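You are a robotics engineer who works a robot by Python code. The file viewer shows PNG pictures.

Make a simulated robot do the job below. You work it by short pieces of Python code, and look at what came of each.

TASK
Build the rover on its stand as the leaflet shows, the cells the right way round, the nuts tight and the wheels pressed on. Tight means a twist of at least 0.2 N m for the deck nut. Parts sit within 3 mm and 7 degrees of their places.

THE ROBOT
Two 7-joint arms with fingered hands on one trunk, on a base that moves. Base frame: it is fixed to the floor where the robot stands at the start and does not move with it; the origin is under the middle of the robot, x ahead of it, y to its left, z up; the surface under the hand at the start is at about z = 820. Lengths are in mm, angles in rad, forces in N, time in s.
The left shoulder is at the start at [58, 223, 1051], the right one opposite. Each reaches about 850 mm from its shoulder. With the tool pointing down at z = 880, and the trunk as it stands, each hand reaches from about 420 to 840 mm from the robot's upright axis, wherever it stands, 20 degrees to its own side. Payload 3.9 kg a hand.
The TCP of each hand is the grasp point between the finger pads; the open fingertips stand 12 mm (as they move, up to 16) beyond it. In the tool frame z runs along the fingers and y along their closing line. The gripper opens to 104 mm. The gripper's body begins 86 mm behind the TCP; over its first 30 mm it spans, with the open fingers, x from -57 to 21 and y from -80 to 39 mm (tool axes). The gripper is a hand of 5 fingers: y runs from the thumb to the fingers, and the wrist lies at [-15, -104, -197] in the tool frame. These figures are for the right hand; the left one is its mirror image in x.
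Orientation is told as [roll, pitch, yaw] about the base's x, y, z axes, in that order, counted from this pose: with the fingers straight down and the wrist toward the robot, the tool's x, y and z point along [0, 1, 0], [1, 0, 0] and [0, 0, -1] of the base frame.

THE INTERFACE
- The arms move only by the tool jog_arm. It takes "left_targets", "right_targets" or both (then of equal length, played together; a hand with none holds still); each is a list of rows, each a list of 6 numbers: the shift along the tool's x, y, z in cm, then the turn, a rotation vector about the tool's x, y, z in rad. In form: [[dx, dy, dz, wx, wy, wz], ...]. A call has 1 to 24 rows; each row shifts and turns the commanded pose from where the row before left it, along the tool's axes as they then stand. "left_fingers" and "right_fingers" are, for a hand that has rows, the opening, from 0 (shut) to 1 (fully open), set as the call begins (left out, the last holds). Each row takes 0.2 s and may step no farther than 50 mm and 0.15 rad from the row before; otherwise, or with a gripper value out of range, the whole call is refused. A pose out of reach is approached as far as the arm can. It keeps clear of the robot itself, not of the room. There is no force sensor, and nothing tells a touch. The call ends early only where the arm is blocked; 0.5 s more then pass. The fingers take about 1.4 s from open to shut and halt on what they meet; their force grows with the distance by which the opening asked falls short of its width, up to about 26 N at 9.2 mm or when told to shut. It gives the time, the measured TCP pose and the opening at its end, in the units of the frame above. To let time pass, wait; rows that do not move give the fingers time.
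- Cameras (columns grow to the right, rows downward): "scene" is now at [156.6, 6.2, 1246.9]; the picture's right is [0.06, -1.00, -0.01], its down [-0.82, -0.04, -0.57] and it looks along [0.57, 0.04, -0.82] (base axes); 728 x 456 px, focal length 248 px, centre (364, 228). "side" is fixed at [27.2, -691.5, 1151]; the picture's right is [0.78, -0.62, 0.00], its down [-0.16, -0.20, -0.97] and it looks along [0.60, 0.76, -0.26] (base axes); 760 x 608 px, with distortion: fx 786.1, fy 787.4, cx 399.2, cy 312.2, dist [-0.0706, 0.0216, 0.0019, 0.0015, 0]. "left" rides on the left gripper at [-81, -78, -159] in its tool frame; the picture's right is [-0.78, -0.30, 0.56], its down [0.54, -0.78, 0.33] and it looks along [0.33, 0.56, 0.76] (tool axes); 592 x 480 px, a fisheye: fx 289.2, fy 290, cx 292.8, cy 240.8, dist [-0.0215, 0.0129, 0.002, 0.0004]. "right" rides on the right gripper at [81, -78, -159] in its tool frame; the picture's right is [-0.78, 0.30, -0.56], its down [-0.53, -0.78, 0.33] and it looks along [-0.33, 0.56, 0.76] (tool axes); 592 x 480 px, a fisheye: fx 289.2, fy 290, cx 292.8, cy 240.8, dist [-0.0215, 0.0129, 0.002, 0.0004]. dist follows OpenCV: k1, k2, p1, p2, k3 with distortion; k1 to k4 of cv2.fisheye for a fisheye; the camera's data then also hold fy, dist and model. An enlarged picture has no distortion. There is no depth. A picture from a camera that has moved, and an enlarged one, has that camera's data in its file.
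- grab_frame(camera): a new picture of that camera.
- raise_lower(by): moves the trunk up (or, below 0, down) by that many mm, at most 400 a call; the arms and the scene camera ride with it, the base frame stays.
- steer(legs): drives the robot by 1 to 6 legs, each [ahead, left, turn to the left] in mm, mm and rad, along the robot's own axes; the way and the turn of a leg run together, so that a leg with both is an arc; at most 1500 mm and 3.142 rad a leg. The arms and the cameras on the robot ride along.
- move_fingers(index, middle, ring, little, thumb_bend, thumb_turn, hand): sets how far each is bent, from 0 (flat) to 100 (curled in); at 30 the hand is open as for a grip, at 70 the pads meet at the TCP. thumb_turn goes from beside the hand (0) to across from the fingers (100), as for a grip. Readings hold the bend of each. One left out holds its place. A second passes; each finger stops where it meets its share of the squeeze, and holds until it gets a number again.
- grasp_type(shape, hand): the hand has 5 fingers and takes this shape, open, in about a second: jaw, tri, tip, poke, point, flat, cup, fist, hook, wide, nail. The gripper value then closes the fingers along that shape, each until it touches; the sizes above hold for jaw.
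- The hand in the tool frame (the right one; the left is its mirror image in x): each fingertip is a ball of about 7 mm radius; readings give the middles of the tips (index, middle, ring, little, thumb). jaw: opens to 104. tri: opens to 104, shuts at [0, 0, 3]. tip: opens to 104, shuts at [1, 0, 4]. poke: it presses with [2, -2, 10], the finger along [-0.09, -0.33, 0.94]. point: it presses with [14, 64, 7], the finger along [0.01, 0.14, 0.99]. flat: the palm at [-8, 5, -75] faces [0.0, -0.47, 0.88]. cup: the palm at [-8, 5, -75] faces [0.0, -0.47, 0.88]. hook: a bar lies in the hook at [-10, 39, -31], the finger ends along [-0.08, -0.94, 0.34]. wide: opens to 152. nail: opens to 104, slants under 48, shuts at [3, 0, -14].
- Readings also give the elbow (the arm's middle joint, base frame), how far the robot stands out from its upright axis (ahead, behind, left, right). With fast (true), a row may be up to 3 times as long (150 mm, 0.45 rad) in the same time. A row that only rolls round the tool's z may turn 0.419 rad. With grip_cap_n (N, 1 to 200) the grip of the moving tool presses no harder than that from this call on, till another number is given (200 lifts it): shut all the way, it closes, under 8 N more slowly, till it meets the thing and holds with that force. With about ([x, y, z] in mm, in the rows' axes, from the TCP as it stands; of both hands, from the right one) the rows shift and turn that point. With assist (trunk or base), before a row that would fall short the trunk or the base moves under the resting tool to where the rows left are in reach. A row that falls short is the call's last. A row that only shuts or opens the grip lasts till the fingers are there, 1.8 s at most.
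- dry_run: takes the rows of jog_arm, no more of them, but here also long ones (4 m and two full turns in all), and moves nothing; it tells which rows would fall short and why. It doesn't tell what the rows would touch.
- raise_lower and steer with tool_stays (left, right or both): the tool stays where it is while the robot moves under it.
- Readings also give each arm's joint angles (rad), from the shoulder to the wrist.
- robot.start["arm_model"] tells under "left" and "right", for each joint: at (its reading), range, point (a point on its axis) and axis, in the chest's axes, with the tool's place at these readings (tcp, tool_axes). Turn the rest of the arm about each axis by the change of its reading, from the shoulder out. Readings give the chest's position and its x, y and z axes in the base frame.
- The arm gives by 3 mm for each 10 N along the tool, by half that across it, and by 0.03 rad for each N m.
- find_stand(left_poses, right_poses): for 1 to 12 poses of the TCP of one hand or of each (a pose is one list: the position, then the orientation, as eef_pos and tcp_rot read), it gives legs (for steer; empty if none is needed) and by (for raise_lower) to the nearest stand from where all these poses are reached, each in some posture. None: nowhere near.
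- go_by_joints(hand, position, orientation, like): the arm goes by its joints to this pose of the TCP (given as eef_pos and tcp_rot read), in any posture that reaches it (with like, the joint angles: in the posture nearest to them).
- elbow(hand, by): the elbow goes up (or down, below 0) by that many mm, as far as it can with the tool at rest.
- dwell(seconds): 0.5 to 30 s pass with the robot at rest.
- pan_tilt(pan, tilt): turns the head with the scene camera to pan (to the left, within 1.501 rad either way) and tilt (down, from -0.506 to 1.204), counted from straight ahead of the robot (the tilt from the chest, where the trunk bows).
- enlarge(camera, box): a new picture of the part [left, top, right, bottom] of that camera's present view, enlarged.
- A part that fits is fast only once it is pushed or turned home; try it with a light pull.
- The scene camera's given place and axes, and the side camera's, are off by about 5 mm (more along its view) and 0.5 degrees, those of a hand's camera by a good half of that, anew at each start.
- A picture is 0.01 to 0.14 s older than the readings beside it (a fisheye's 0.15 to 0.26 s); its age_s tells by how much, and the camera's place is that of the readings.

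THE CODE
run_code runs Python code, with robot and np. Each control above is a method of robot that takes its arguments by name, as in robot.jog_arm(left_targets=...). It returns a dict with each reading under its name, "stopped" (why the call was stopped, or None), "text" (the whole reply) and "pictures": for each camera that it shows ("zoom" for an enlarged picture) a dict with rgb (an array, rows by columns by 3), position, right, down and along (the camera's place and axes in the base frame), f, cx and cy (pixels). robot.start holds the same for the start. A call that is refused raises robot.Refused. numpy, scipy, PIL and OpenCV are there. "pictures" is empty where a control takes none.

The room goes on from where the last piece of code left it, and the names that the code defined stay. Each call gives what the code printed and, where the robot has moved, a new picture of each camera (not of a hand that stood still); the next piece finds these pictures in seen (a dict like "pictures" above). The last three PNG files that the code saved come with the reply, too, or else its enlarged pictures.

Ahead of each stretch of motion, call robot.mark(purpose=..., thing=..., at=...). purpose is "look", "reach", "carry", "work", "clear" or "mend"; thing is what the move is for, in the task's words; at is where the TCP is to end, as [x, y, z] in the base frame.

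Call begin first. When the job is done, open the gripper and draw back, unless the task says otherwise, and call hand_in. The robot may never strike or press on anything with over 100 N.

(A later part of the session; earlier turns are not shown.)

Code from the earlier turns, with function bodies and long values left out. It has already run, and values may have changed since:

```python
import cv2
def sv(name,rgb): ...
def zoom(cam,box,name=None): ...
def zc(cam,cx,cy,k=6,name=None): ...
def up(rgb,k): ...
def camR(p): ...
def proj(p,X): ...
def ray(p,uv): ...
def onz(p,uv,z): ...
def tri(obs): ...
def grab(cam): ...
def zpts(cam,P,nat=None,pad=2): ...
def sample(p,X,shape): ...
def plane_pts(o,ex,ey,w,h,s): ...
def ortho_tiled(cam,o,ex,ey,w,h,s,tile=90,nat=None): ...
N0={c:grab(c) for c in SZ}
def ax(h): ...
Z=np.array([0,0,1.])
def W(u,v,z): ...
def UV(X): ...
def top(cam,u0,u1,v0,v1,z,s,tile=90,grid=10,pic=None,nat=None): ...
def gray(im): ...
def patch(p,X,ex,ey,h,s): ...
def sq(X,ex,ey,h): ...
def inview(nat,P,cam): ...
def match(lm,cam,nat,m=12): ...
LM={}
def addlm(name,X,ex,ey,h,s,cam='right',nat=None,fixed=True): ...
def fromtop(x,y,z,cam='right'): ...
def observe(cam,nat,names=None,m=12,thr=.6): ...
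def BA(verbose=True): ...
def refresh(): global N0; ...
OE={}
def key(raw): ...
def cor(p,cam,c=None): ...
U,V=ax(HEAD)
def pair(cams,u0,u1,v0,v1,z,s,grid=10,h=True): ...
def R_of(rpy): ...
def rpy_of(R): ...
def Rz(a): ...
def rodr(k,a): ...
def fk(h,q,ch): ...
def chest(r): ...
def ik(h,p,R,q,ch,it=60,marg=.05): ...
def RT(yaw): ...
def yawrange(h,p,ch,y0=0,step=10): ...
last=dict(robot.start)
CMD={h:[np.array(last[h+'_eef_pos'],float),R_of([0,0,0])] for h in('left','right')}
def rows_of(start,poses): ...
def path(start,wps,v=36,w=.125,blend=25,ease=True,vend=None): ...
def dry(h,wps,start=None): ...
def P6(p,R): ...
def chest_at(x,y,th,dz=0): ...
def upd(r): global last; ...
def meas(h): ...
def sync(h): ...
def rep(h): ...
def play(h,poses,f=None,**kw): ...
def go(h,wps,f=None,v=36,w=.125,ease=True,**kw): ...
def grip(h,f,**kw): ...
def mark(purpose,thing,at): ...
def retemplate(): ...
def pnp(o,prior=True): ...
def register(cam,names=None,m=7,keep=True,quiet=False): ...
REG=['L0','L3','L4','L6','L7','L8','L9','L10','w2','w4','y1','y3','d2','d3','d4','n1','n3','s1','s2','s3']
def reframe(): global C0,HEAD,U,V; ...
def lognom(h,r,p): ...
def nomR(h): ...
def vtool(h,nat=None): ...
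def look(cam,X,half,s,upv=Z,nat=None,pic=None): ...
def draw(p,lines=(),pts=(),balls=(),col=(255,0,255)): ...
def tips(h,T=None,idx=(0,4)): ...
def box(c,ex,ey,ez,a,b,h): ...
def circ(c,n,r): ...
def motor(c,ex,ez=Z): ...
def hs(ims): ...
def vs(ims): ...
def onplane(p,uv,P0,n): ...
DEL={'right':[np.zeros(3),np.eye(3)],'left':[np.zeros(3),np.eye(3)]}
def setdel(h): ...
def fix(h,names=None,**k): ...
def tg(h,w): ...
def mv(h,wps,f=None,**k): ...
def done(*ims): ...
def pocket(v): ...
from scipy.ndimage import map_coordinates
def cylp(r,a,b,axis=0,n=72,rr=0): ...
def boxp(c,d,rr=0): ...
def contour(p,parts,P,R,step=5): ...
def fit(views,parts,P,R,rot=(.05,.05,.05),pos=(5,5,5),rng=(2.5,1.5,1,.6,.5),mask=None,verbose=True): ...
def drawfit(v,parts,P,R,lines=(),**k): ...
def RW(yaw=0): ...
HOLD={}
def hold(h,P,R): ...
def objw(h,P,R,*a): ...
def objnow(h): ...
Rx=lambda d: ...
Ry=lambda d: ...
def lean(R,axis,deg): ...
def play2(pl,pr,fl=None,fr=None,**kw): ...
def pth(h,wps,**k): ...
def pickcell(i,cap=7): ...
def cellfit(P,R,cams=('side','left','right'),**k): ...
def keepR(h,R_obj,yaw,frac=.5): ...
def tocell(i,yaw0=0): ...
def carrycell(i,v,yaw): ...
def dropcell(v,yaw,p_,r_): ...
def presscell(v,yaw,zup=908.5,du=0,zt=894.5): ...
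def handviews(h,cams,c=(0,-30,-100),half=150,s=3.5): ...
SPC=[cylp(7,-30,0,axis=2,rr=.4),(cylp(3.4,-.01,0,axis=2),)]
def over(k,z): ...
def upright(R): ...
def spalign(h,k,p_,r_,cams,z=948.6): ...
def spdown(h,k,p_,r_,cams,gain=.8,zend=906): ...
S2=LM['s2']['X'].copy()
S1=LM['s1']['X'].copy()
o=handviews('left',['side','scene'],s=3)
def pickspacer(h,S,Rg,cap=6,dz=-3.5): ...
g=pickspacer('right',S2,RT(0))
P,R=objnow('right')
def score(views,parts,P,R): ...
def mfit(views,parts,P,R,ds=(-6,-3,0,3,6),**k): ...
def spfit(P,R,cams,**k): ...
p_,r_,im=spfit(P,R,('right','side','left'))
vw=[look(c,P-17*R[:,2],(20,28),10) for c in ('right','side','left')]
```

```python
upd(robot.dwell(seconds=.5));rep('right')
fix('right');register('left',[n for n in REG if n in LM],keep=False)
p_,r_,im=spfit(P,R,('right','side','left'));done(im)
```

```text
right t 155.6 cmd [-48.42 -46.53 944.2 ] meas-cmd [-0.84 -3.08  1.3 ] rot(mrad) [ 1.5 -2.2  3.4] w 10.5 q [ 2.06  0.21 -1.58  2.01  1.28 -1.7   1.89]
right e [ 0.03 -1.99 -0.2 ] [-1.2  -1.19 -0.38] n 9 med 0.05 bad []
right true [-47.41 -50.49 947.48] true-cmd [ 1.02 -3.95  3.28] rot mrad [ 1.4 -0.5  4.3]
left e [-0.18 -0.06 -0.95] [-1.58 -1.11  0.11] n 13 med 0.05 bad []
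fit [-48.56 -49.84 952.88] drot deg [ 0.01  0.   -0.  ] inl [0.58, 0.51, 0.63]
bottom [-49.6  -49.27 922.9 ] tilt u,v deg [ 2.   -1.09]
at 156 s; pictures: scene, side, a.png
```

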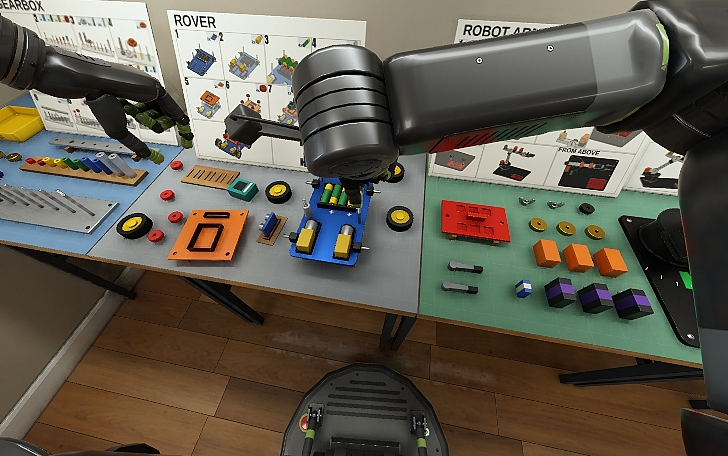

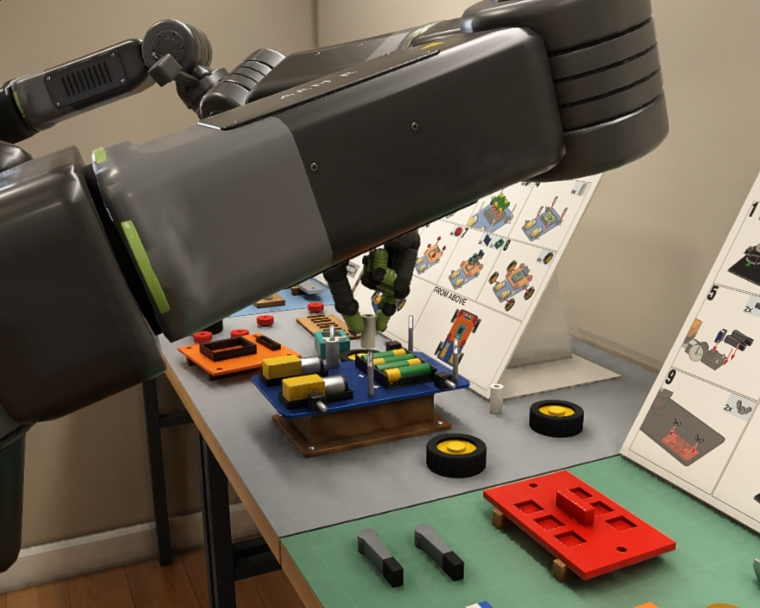

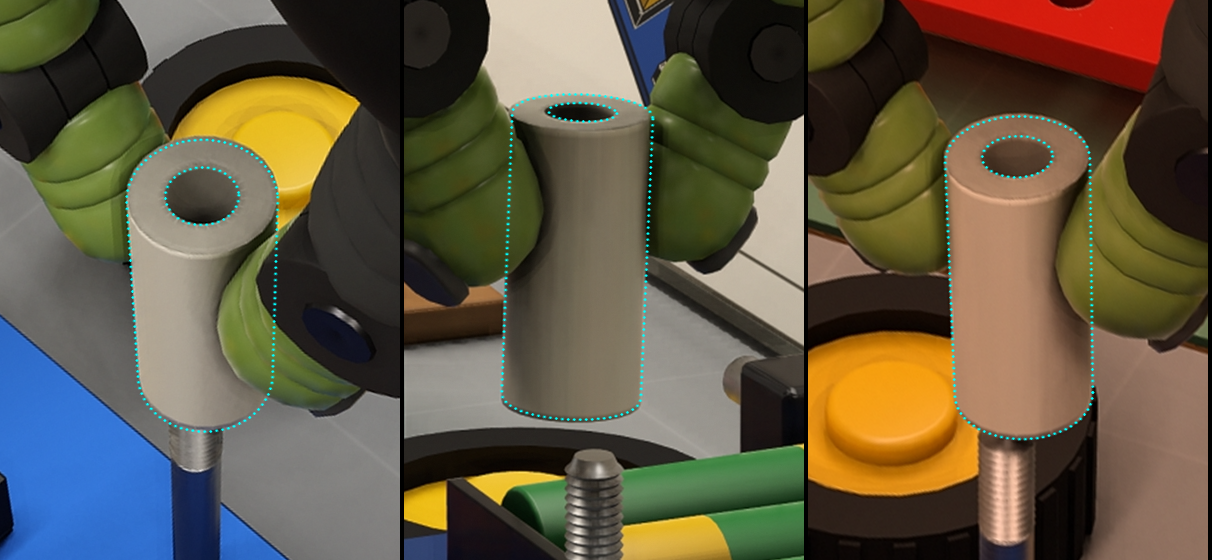

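```python
def go(h,wps,f=None,v=36,w=.125,ease=True,settle=2,**kw):
    ps=path(CMD[h],wps,v=v,w=w,ease=ease);return play(h,ps+[ps[-1]]*settle,f,**kw)
p_,r_,im=spalign('right','RR',p_,r_,('right','side'));done(im)
```

```text
in tool [ 0.65 -1.16 -5.4 ]
right t 156.9 cmd [-47.1  -47.13 939.98] meas-cmd [ 1.15 -2.18  2.62] rot(mrad) [1.5 0.7 3.1] w 10.5 q [ 2.06  0.19 -1.6   2.01  1.25 -1.71  1.9 ]
right e [-2.85 -1.14 -2.07] [-0.18 -0.18 -0.84] n 10 med 0.05 bad []
right true [-44.41 -49.55 944.11] true-cmd [ 2.68 -2.43  4.13] rot mrad [1.2 2.3 3.7]
fit [-45.73 -48.78 949.46] drot deg [ 0.02  0.03 -0.  ] inl [0.63, 0.53]
bottom [-45.86 -48.91 919.46] tilt u,v deg [0.25 0.24]
off [1.56 1.42 2.36]
at 157 s; pictures: scene, right, side, a.png
```

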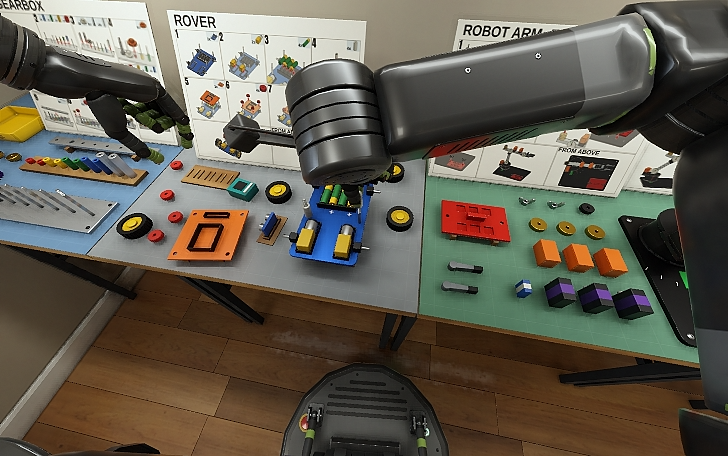

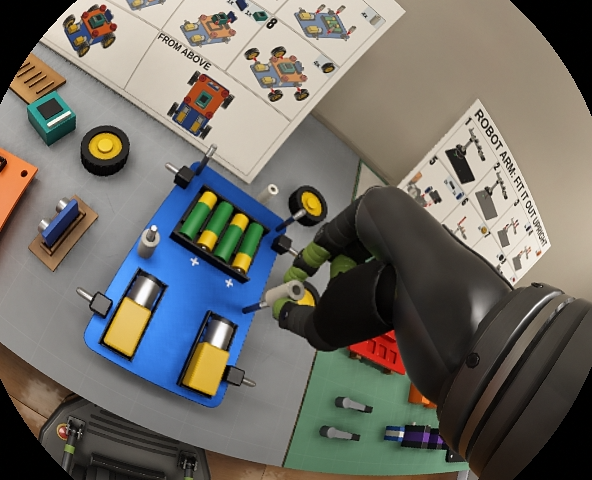

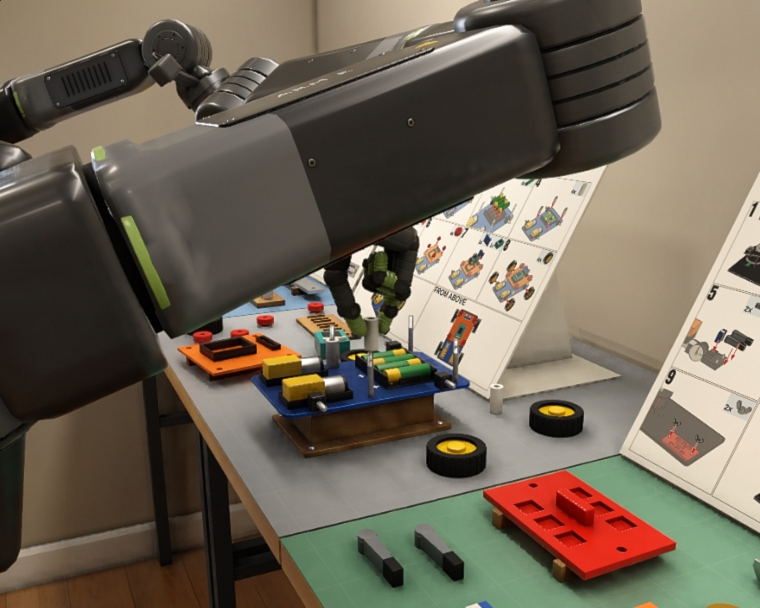

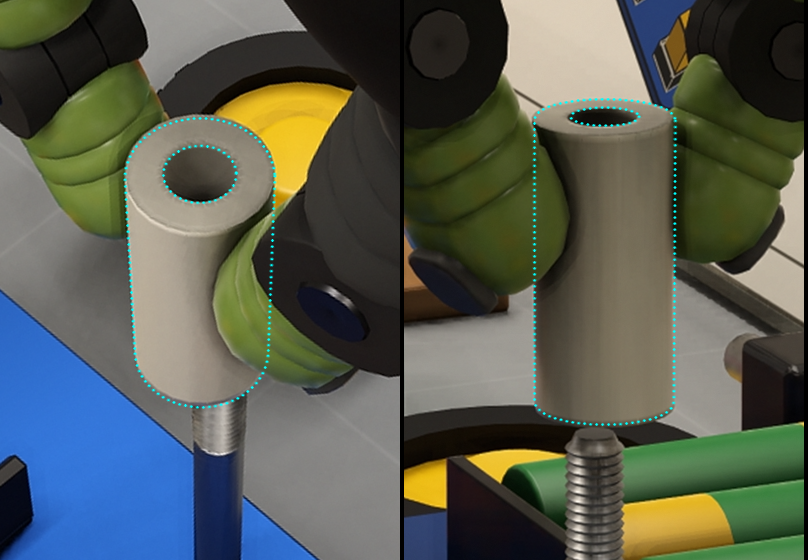

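```python
upd(robot.dwell(seconds=.5));rep('right')
fix('right');P,R=objnow('right')
p_,r_,im=spfit(P,R,('right','side'));done()
```

```text
right t 157.4 cmd [-47.1  -47.13 939.98] meas-cmd [ 1.13 -2.08  2.72] rot(mrad) [1.5 0.7 3.1] w 10.5 q [ 2.06  0.19 -1.6   2.01  1.25 -1.71  1.9 ]
right e [-2.59 -1.09 -1.99] [-0.31 -0.05 -0.86] n 10 med 0.05 bad []
right true [-44.55 -49.5  944.09] true-cmd [ 2.55 -2.37  4.11] rot mrad [1.3 2.4 3.8]
fit [-45.9  -48.67 949.5 ] drot deg [ 0.  0. -0.] inl [0.63, 0.63]
bottom [-45.96 -48.86 919.5 ] tilt u,v deg [0.1  0.36]
at 157 s; pictures: scene, side, a.png
```

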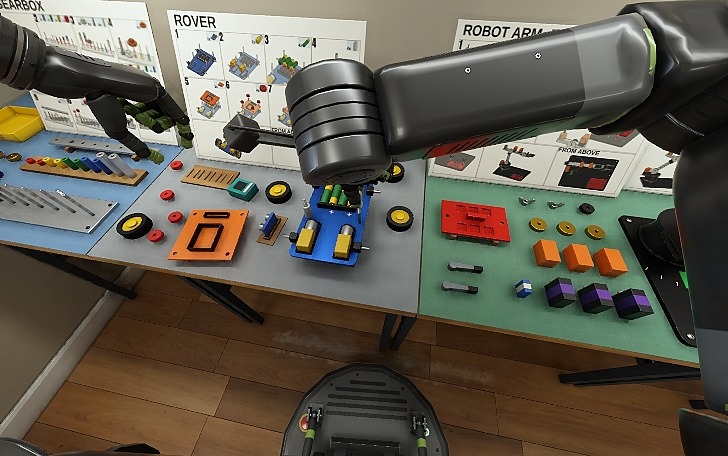

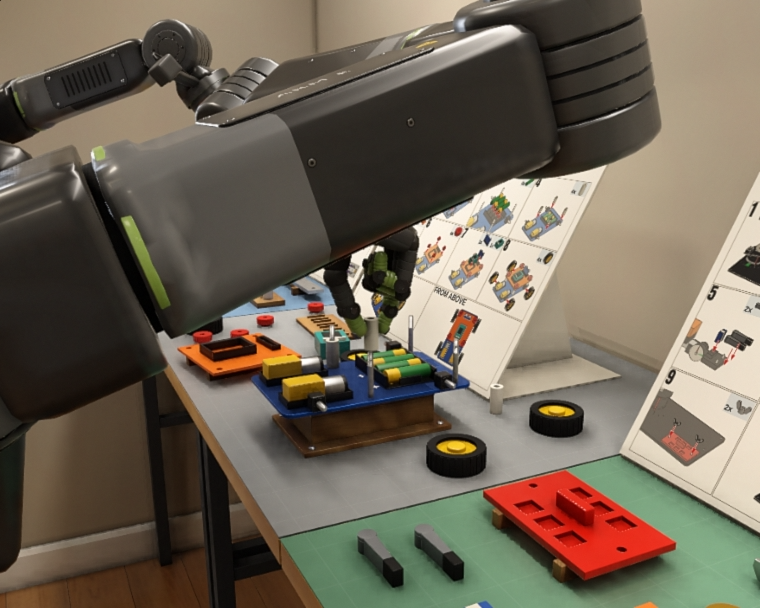

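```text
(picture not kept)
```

```python
def nudge(h,d,v=2.,**k): return go(h,[(CMD[h][0]+np.array(d,float),CMD[h][1])],v=v,**k)
def spnudge(h,k,p_,r_,cams,z=918.2,gain=.85):
    hold(h,p_,r_);b=p_-30*r_[:,2];d=over(k,z)-b;d[:2]*=gain;nudge(h,d)
    fix(h);P,R=objnow(h)
    p_,r_,im=spfit(P,R,cams,rng=(1.5,1,.6));print('off',UV(p_-30*r_[:,2])-UV(over(k,917.1)));return p_,r_,im
p_,r_,im=spnudge('right','RR',p_,r_,('right','side'));done(im)
```

```text
in tool [ 0.72 -1.19 -5.46]
right t 158.5 cmd [-48.34 -48.38 938.68] meas-cmd [ 0.65 -2.33  3.02] rot(mrad) [1.5 0.7 3.1] w 10.5 q [ 2.06  0.19 -1.6   2.02  1.25 -1.71  1.9 ]
right e [-1.69 -1.25  0.1 ] [-0.6  -1.17 -0.01] n 10 med 0.045 bad []
right true [-45.51 -50.67 942.84] true-cmd [ 2.84 -2.3   4.16] rot mrad [0.7 2.3 3.6]
fit [-46.65 -50.07 947.99] drot deg [ 0.02  0.01 -0.  ] inl [0.56, 0.47]
bottom [-47.03 -50.   917.99] tilt u,v deg [ 0.72 -0.14]
off [0.39 0.33 0.89]
at 159 s; pictures: scene, side, a.png
```

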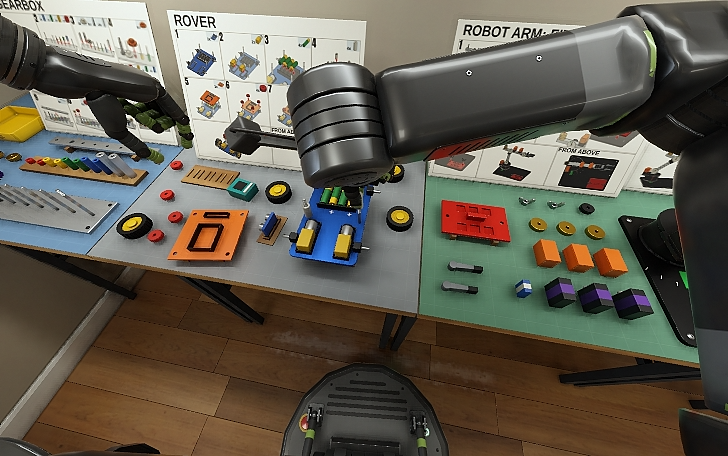

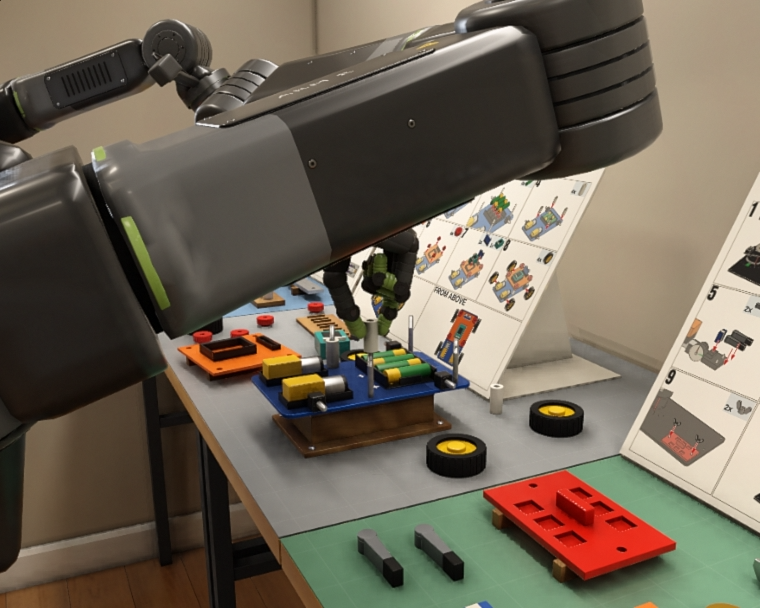

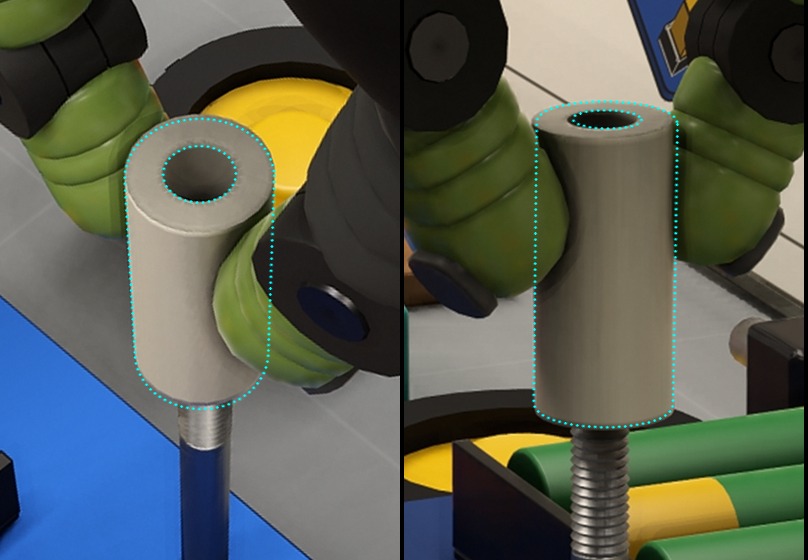

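```python
def spslide(h,k,p_,r_,zend=908.5):
    b=p_-30*r_[:,2];d=over(k,0)-b;d[2]=0;d2=over(k,0)-p_;d2[2]=0;c,R=CMD[h]
    go(h,[(c+d-.6*Z,R,1),(c+d-6*Z,R,2.5),(c+d2-16*Z,R,5),(c+d2+(zend-p_[2])*Z,R,9)],settle=0)
    grip(h,.28)
spslide('right','RR',p_,r_)
p_,r_,im=spfit(over('RR',901.2),RW(),('side','left'))
if abs(p_[2]-901.2)<1.5:
    mark('reach','spacer',S1-3.5*Z);DEL['right']=[2*U-3.5*V+4*Z,np.eye(3)]
    mv('right',[(over('RR',942),RT(0),16),(W(10,-55,960),RT(-12)),(S1+85*Z-8*U,RT(-30)),(S1+25*Z,RT(-30),18)])
    fix('right');B=[(t,7) for t in tips('right')];c=S1+8*Z
    done(im,hs([draw(look(k,c,(45,45),6),balls=B) for k in('side','right')]))
else: done(im)
```

```text
right t 160.9 cmd [-49.11 -48.64 899.19] meas-cmd [ 0.3  -2.61  3.61] rot(mrad) [1.5 0.7 3.1] w 9.9 q [ 1.99  0.18 -1.67  2.05  1.16 -1.69  1.96]
right t 162.6 cmd [-49.11 -48.64 899.19] meas-cmd [ 0.37 -2.9   3.51] rot(mrad) [1.5 0.7 3.1] w 29.2 q [ 1.99  0.18 -1.67  2.05  1.16 -1.69  1.96]
fit [-47.49 -49.63 901.13] drot deg [-0.3   0.16  0.  ] inl [0.87, 0.74]
bottom [-47.54 -49.67 871.13] tilt u,v deg [0.09 0.09]
right t 165.6 cmd [107.39 -29.47 871.73] meas-cmd [ 0.45 -1.53  1.77] rot(mrad) [-1.5 -2.6  2.8] w 29.8 q [ 1.9  -0.01 -1.76  1.3   1.18 -1.66  1.93]
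right e [-0.31 -0.92  2.08] [-2.89 -1.56 -1.48] n 3 med 0.05 bad []
right true [110.11 -31.19 874.8 ] true-cmd [ 2.72 -1.72  3.07] rot mrad [ 0.9 -2.3  1.9]
at 166 s; pictures: scene, right, side, a.png, b.png
```

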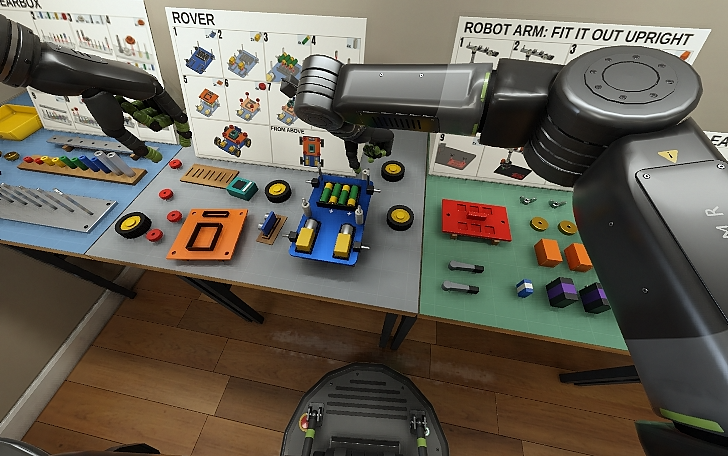

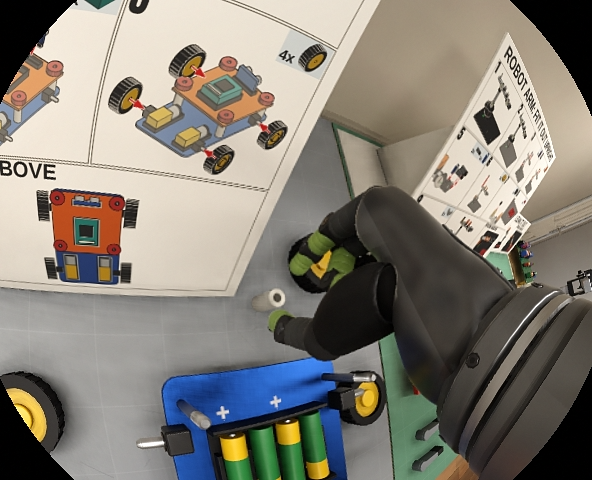

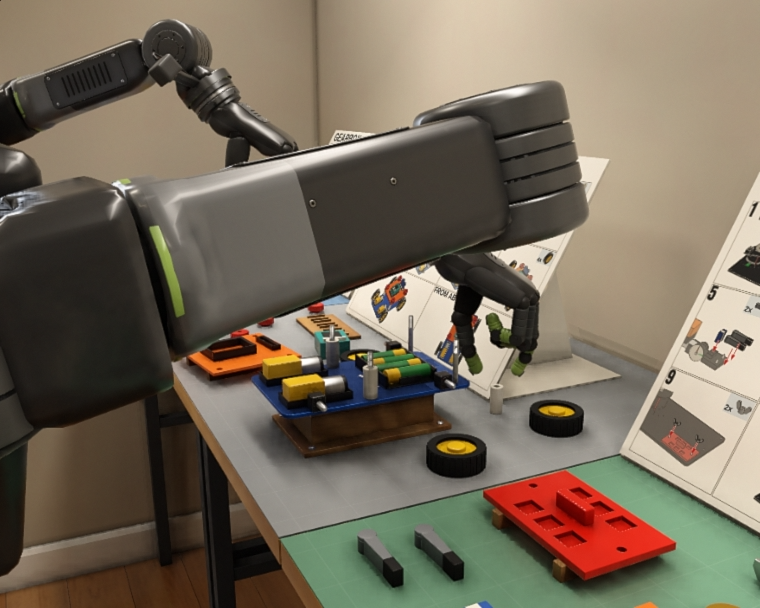

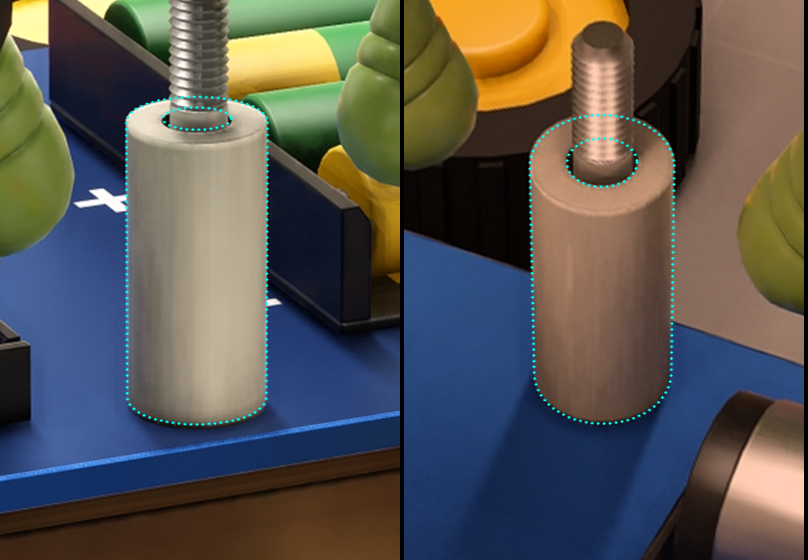

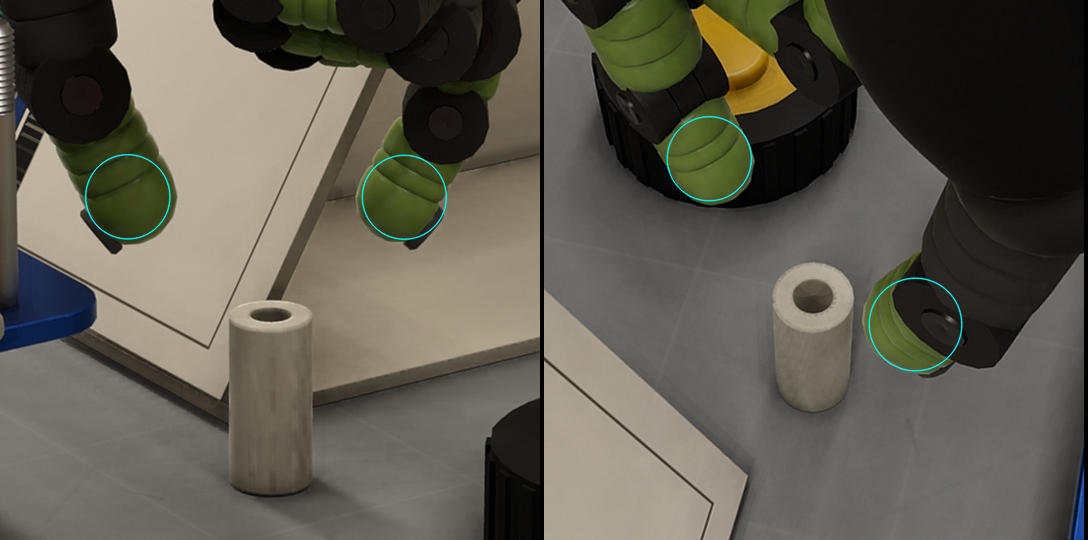

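```python
ZT=820.7
register('left',[n for n in REG if n in LM],keep=False);register('scene',REG,keep=False)
ims=[top(k,-175,130,-175,470,ZT,2.5,tile=170,grid=0,nat=N0[k]) for k in('left','scene')]
for im in ims:
    g=gray(im);d=g-cv2.GaussianBlur(g,(0,0),4);d=np.clip(d,-4,4)
    pu=np.median(d,axis=1);pv=np.median(d,axis=0)
    from scipy.signal import find_peaks
    iu=find_peaks(pu,height=.6,distance=50)[0];iv=find_peaks(pv,height=.6,distance=50)[0]
    print('u',130-iu/2.5,'v',470-iv/2.5)
done(np.clip((ims[0].astype(float)-90)*2.5+128,0,255).astype(np.uint8))
```

```text
left e [-0.11 -0.06 -1.01] [-1.48 -1.14  0.09] n 12 med 0.055 bad []
scene e [-0.79 -0.55 -0.58] [ 0.83 -0.51 -0.1 ] n 13 med 0.06 bad []
u [ 114.8   88.    37.6  -12.4  -62.4 -112.8 -162.8] v [ 450.   400.   349.6  308.8  275.6  249.2  228.4  198.8  148.8   98.4   48.8   21.2   -2.4  -52.4  -84.  -106.  -152.8 -173.6]
u [ 122.4   88.4   63.6   38.   -12.4  -62.4 -112.4 -162.8] v [ 450.4  400.   376.4  349.6  299.2  249.2  198.8  148.8   83.2   35.6   -6.   -54.  -102.4 -152.4 -174. ]
at 166 s; pictures: a.png
```

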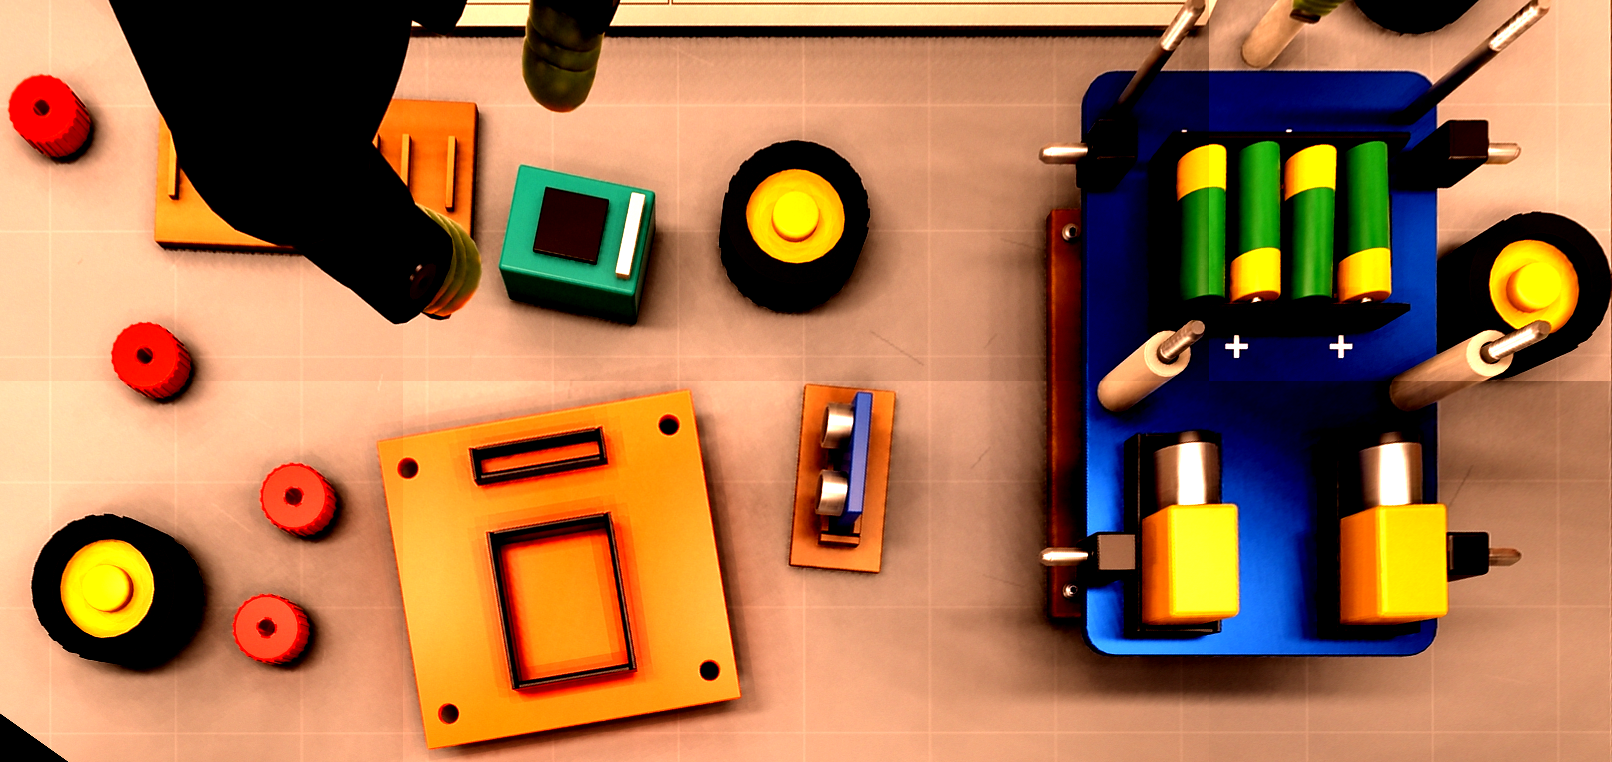

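```python
n=int(13*3);a_=np.arange(-n,n+1)/3;TG=(np.maximum(np.exp(-.5*(a_[:,None]/.45)**2),np.exp(-.5*(a_[None,:]/.45)**2))*10+100).astype(np.float32)
def match(lm,cam,nat,m=12):
    P=sq(lm['X'],lm['ex'],lm['ey'],lm['h']+m)
    if not inview(nat,sq(lm['X'],lm['ex'],lm['ey'],lm['h']),cam): return None
    try: p=zpts(cam,P,nat)
    except robot.Refused: return None
    if p is None: return None
    s=lm['s'];im=gray(patch(p,lm['X'],lm['ex'],lm['ey'],lm['h']+m,s));G=lm.get('grid')
    f=lambda g:cv2.GaussianBlur(g,(0,0),1.2)-cv2.GaussianBlur(g,(0,0),6)
    a=f(im)
    if G: a=np.clip(a,-2.5,4)
    r=cv2.matchTemplate(a,f(lm['T']),cv2.TM_CCOEFF_NORMED)
    j,i=np.unravel_index(r.argmax(),r.shape)
    if not(0<i<r.shape[1]-1 and 0<j<r.shape[0]-1): return None
    dx=.5*(r[j,i-1]-r[j,i+1])/(r[j,i-1]-2*r[j,i]+r[j,i+1]);dy=.5*(r[j-1,i]-r[j+1,i])/(r[j-1,i]-2*r[j,i]+r[j+1,i])
    c=(r.shape[0]-1)/2
    Y=lm['X']+(i+dx-c)/s*lm['ex']+(j+dy-c)/s*lm['ey']
    d=(Y-p['position'])@camR(p)
    return d/np.linalg.norm(d),float(r[j,i])+(.12 if G else 0)
GO=[]
for cam in('left','scene','right'):
    for (i,j) in [(0,3),(0,5),(0,9),(1,5),(2,5),(3,5),(4,5),(5,5),(5,6),(5,7),(3,9),(3,10),(1,0),(2,1),(1,6),(3,12),(5,4),(5,3),(5,1),(6,2),(8,2),(2,0),(5,0)]:
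        lm=dict(X=W(-162.8+50.2*i,-152.6+50.23*j,ZT),ex=-V,ey=-U,h=13,s=3,T=TG,grid=True);r=match(lm,cam,N0[cam],4)
        if r and r[1]>.7:
            d=camR(N0[cam])@r[0];o=N0[cam]['position'];X=o+d*(ZT-o[2])/d[2];GO.append((i,j,cam,r[1],UV(X)))
A_=np.array([[1,g[0],g[1]] for g in GO],float);B_=np.array([g[4][:2] for g in GO]);GC=np.linalg.lstsq(A_,B_,rcond=None)[0];print(GC)
for g,e in zip(GO,B_-A_@GC): print(g[:3],round(g[3],2),e)
done()
```

```text
[[-162.74 -152.9 ]
 [  50.24    0.07]
 [  -0.06   50.23]]
(0, 5, 'left') 1.01 [-0.04  0.07]
(1, 5, 'left') 0.86 [-0.01 -0.04]
(2, 5, 'left') 0.78 [ 0.04 -0.13]
(3, 5, 'left') 0.76 [-0.04 -0.02]
(4, 5, 'left') 0.92 [-0.04 -0.01]
(5, 5, 'left') 0.95 [ 0.04 -0.06]
(5, 7, 'left') 0.99 [ 0.07 -0.03]
(3, 10, 'left') 1.06 [0.05 0.03]
(1, 0, 'left') 1.01 [-0.1  -0.04]
(3, 12, 'left') 1.06 [0.07 0.04]
(2, 0, 'left') 0.9 [-0.12 -0.11]
(5, 0, 'left') 1.02 [-0.14 -0.03]
(0, 5, 'scene') 1.04 [ 0.   -0.05]
(1, 5, 'scene') 0.83 [-0.   -0.03]
(5, 7, 'scene') 0.96 [ 0.02 -0.01]
(3, 9, 'scene') 1.02 [-0.06 -0.02]
(3, 10, 'scene') 1.05 [-0.07 -0.02]
(1, 0, 'scene') 0.99 [ 0.05 -0.09]
(3, 12, 'scene') 1.05 [-0.09  0.  ]
(5, 1, 'scene') 0.86 [-0.1  -0.08]
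(2, 0, 'scene') 0.9 [-0.   -0.12]
(5, 0, 'scene') 1.04 [-0.03 -0.07]
(4, 5, 'right') 0.89 [-0.02  0.06]
(5, 5, 'right') 0.93 [0.08 0.03]
(5, 6, 'right') 0.89 [0.02 0.1 ]
(5, 4, 'right') 0.91 [0.05 0.04]
(5, 3, 'right') 0.76 [0.04 0.01]
(2, 0, 'right') 0.88 [0.34 0.57]
at 166 s; pictures: a.png
```

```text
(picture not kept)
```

```python
for i in range(11):
    for j in range(13):
        u,v=np.array([1,i,j])@GC
        if (u>100 and -25<v<430) or (abs(v)<72 and -150<u<75): continue
        LM['G%d_%d'%(i,j)]=dict(X=W(u,v,ZT),ex=-V,ey=-U,h=13,s=3,T=TG,grid=True,fixed=True)
for nm,v in(('w1',26.3),('w3',-9.3)):
    r=match({**LM['w2'],'X':W(37.5,v,871)},'right',N0['right'],4);d=camR(N0['right'])@r[0];o=N0['right']['position'];X=o+d*(871-o[2])/d[2];print(nm,UV(X),r[1]);LM[nm]={**LM['w2'],'X':X}
GONE={'y1','y3','s2','s3','s1'}
def register(cam,names=None,m=6,keep=False,quiet=False,need=10,tries=34):
    nat=grab(cam);k=key(nat['raw'])
    if (k,last['t']) in REGD: N0[cam]=cor(nat,cam);return N0[cam]
    c=[n for n in LM if n not in GONE and inview(nat,sq(LM[n]['X'],LM[n]['ex'],LM[n]['ey'],LM[n]['h']),cam)]
    if cam in('left','right') and c:   # leave out what the hand itself hides
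        uv=proj(nat,[LM[n]['X'] for n in c]);x=uv[:,0] if cam=='right' else 592-uv[:,0]
        c=[n for n,xx,y in zip(c,x,uv[:,1]) if not((xx>315 and 185<y<375) or (xx>420 and y>230))]
    dist=lambda n:np.linalg.norm(LM[n]['X']-nat['position'])*(1.25 if n[0]=='G' else 1)*(.6 if n[0]=='w' else 1)
    c.sort(key=dist);o=dict(cam=cam,raw=nat['raw'],obs={});tried=[];nG=0
    while c and len(tried)<tries and len(o['obs'])<need:
        if o['obs']:
            Xs=np.array([LM[n]['X'] for n in tried]);n=min(c,key=lambda n:dist(n)-.9*min(200,np.linalg.norm(Xs-LM[n]['X'],axis=1).min()))
        else: n=c[0]
        c.remove(n);tried.append(n);r=match(LM[n],cam,nat,m)
        if r and r[1]>.78: o['obs'][n]=r
    if len(o['obs'])<3: print(cam,'too few landmarks',list(o['obs']));N0[cam]=nat;return nat
    e,rs=pnp(o);bad=[n for n in rs if rs[n]>.5]
    for n in bad: del o['obs'][n]
    if bad and len(o['obs'])>=3: e,rs=pnp(o)
    OE[k]=e;REGD.add((k,last['t']))
    if not quiet: print(cam,'reg n',len(rs),'med',np.median(list(rs.values())).round(2),'bad',bad,'e',e[3:])
    N0[cam]=cor(nat,cam);return N0[cam]
REGD=set()
fix('right')
g=pickspacer('right',S1,RT(-30))
mark('carry','spacer',over('FR',903))
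mv('right',[(g+22*Z,RT(-30),12),(g+95*Z-10*U,RT(-30)),objw('right',over('FR',966)+8*U,RW()),objw('right',over('FR',952),RW(),10)])
fix('right');P,R=objnow('right');print('expected',UV(P))
p_,r_,im=spfit(P,R,('right','side'));done(im)
```

```text
w1 [ 38.43  26.79 871.  ] 0.9342231750488281
w3 [ 38.41  -8.94 871.  ] 0.9361733198165894
right reg n 10 med 0.05 bad [] e [-3.04 -1.8  -1.45]
right true [110.17 -31.19 874.82] true-cmd [ 2.78 -1.71  3.09] rot mrad [ 0.1 -1.   2.1]
right t 167.2 cmd [107.48 -31.76 844.13] meas-cmd [ 1.37 -1.99  2.77] rot(mrad) [-1.8 -2.2  1.8] w 29.8 q [ 1.86  0.   -1.78  1.3   1.14 -1.64  1.95]
right t 168.8 cmd [107.48 -31.76 844.13] meas-cmd [ 1.34 -2.31  2.57] rot(mrad) [-1.8 -2.2  1.8] w 7.2 q [ 1.86  0.   -1.78  1.31  1.14 -1.64  1.95]
right t 171.2 cmd [ 45.49 -49.42 945.41] meas-cmd [-0.27 -4.28  3.49] rot(mrad) [-1.8 -2.2  1.8] w 4.3 q [ 2.09  0.09 -1.7   1.57  1.35 -1.79  2.04]
right reg n 10 med 0.11 bad [] e [-1.88 -1.59 -0.03]
right true [ 49.33 -54.97 948.84] true-cmd [ 3.85 -5.55  3.44] rot mrad [ 1.5 -4.   4.4]
expected [ 48.02 -54.23 952.34]
fit [ 48.64 -53.25 953.  ] drot deg [ 0.06 -0.02 -0.  ] inl [0.47, 0.56]
bottom [ 47.93 -51.92 923.04] tilt u,v deg [ 1.34 -2.54]
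at 171 s; pictures: scene, right, side, a.png
```

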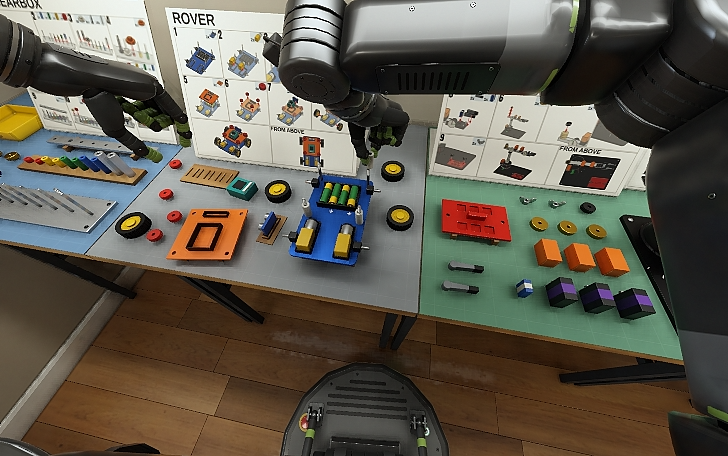

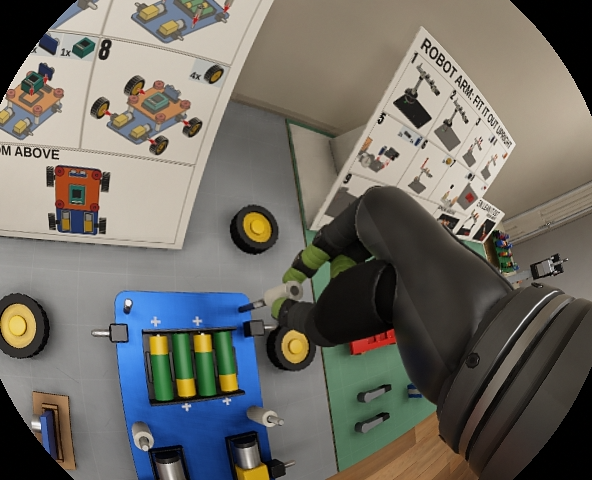

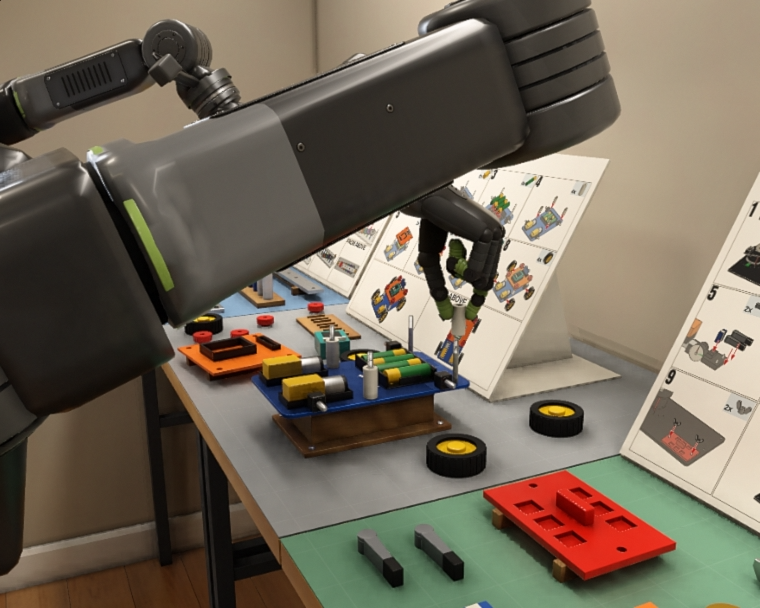

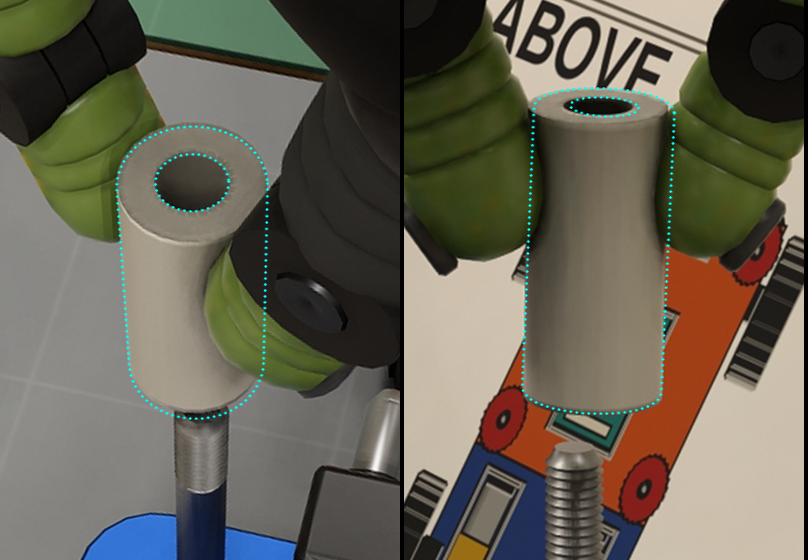

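```python
o=handviews('right',['side','left'],s=3)
p_,r_,im=spnudge('right','FR',p_,r_,('right','side'),gain=.95);done(im)
```

```text
in tool [ 1.16 -1.45 -4.16]
right t 172.7 cmd [ 44.57 -47.96 940.57] meas-cmd [ 1.38 -2.51  2.93] rot(mrad) [-1.8 -2.2  3.8] w 4.3 q [ 2.08  0.08 -1.7   1.56  1.35 -1.79  2.05]
right reg n 10 med 0.06 bad [] e [-2.06 -0.91 -0.94]
right true [ 47.6  -50.79 944.8 ] true-cmd [ 3.02 -2.82  4.24] rot mrad [ 0.5 -3.9  4.4]
fit [ 47.03 -49.3  948.81] drot deg [ 0.01 -0.01  0.  ] inl [0.78, 0.71]
bottom [ 46.75 -48.85 918.81] tilt u,v deg [ 0.54 -0.87]
off [-0.22  1.54  1.71]
at 173 s; pictures: scene, right, side, a.png
```

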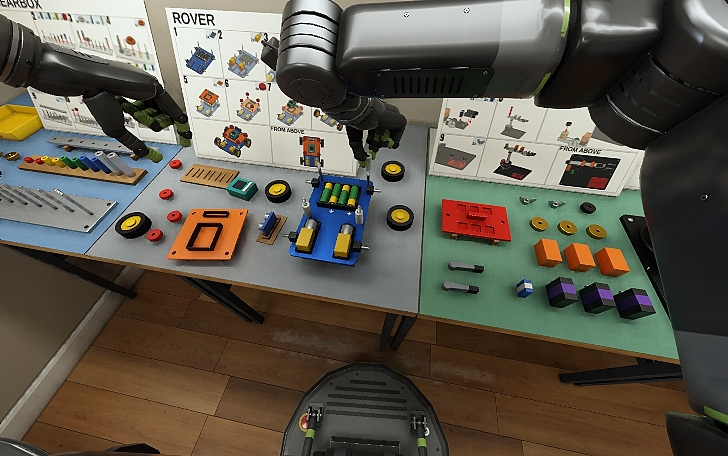

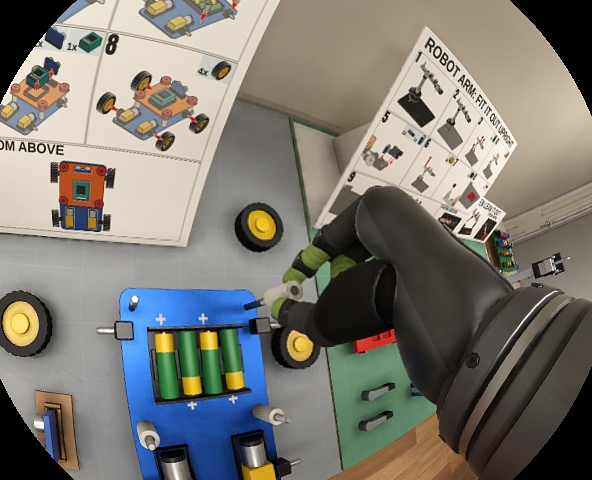

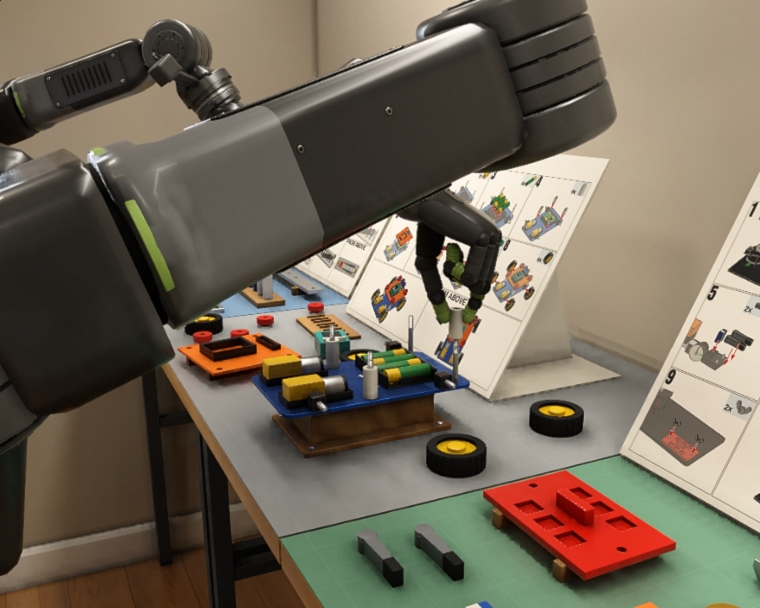

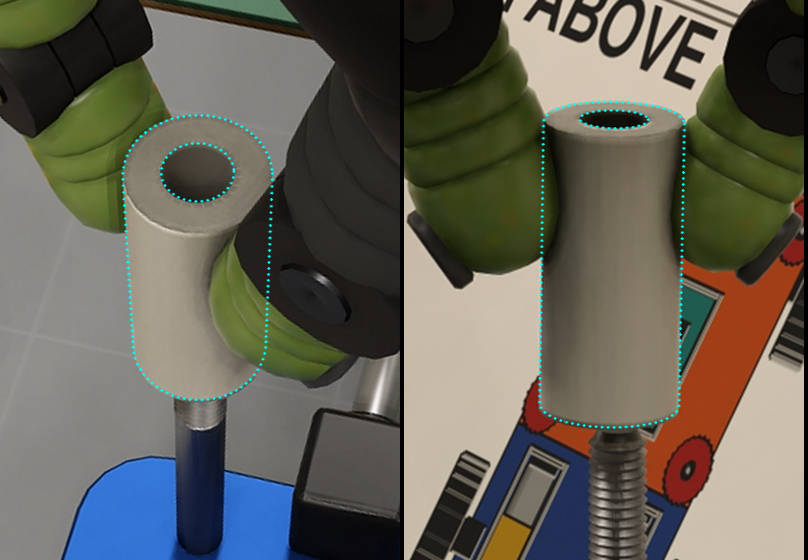

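```python
spslide('right','FR',p_,r_,zend=909.5)
fix('right')
p_,r_,im=spfit(over('FR',901.2),RW(),('right','side'));done(im)
```

```text
right t 175.1 cmd [ 44.51 -49.04 901.26] meas-cmd [ 2.52 -2.63  2.44] rot(mrad) [-1.8 -2.2  3.8] w 4.1 q [ 2.02  0.08 -1.76  1.59  1.3  -1.74  2.1 ]
right t 176.9 cmd [ 44.51 -49.04 901.26] meas-cmd [ 2.88 -2.86  2.44] rot(mrad) [-1.8 -2.2  3.8] w 30.2 q [ 2.02  0.08 -1.76  1.59  1.3  -1.74  2.1 ]
right reg n 10 med 0.08 bad [] e [-1.64 -0.62  0.44]
right true [ 49.18 -52.5  904.87] true-cmd [ 4.66 -3.46  3.61] rot mrad [ 0.8 -4.2  4.9]
fit [ 46.59 -50.39 901.09] drot deg [ 0. -0. -0.] inl [0.81, 0.75]
bottom [ 46.63 -50.55 871.09] tilt u,v deg [-0.06  0.3 ]
at 177 s; pictures: scene, right, side, a.png
```

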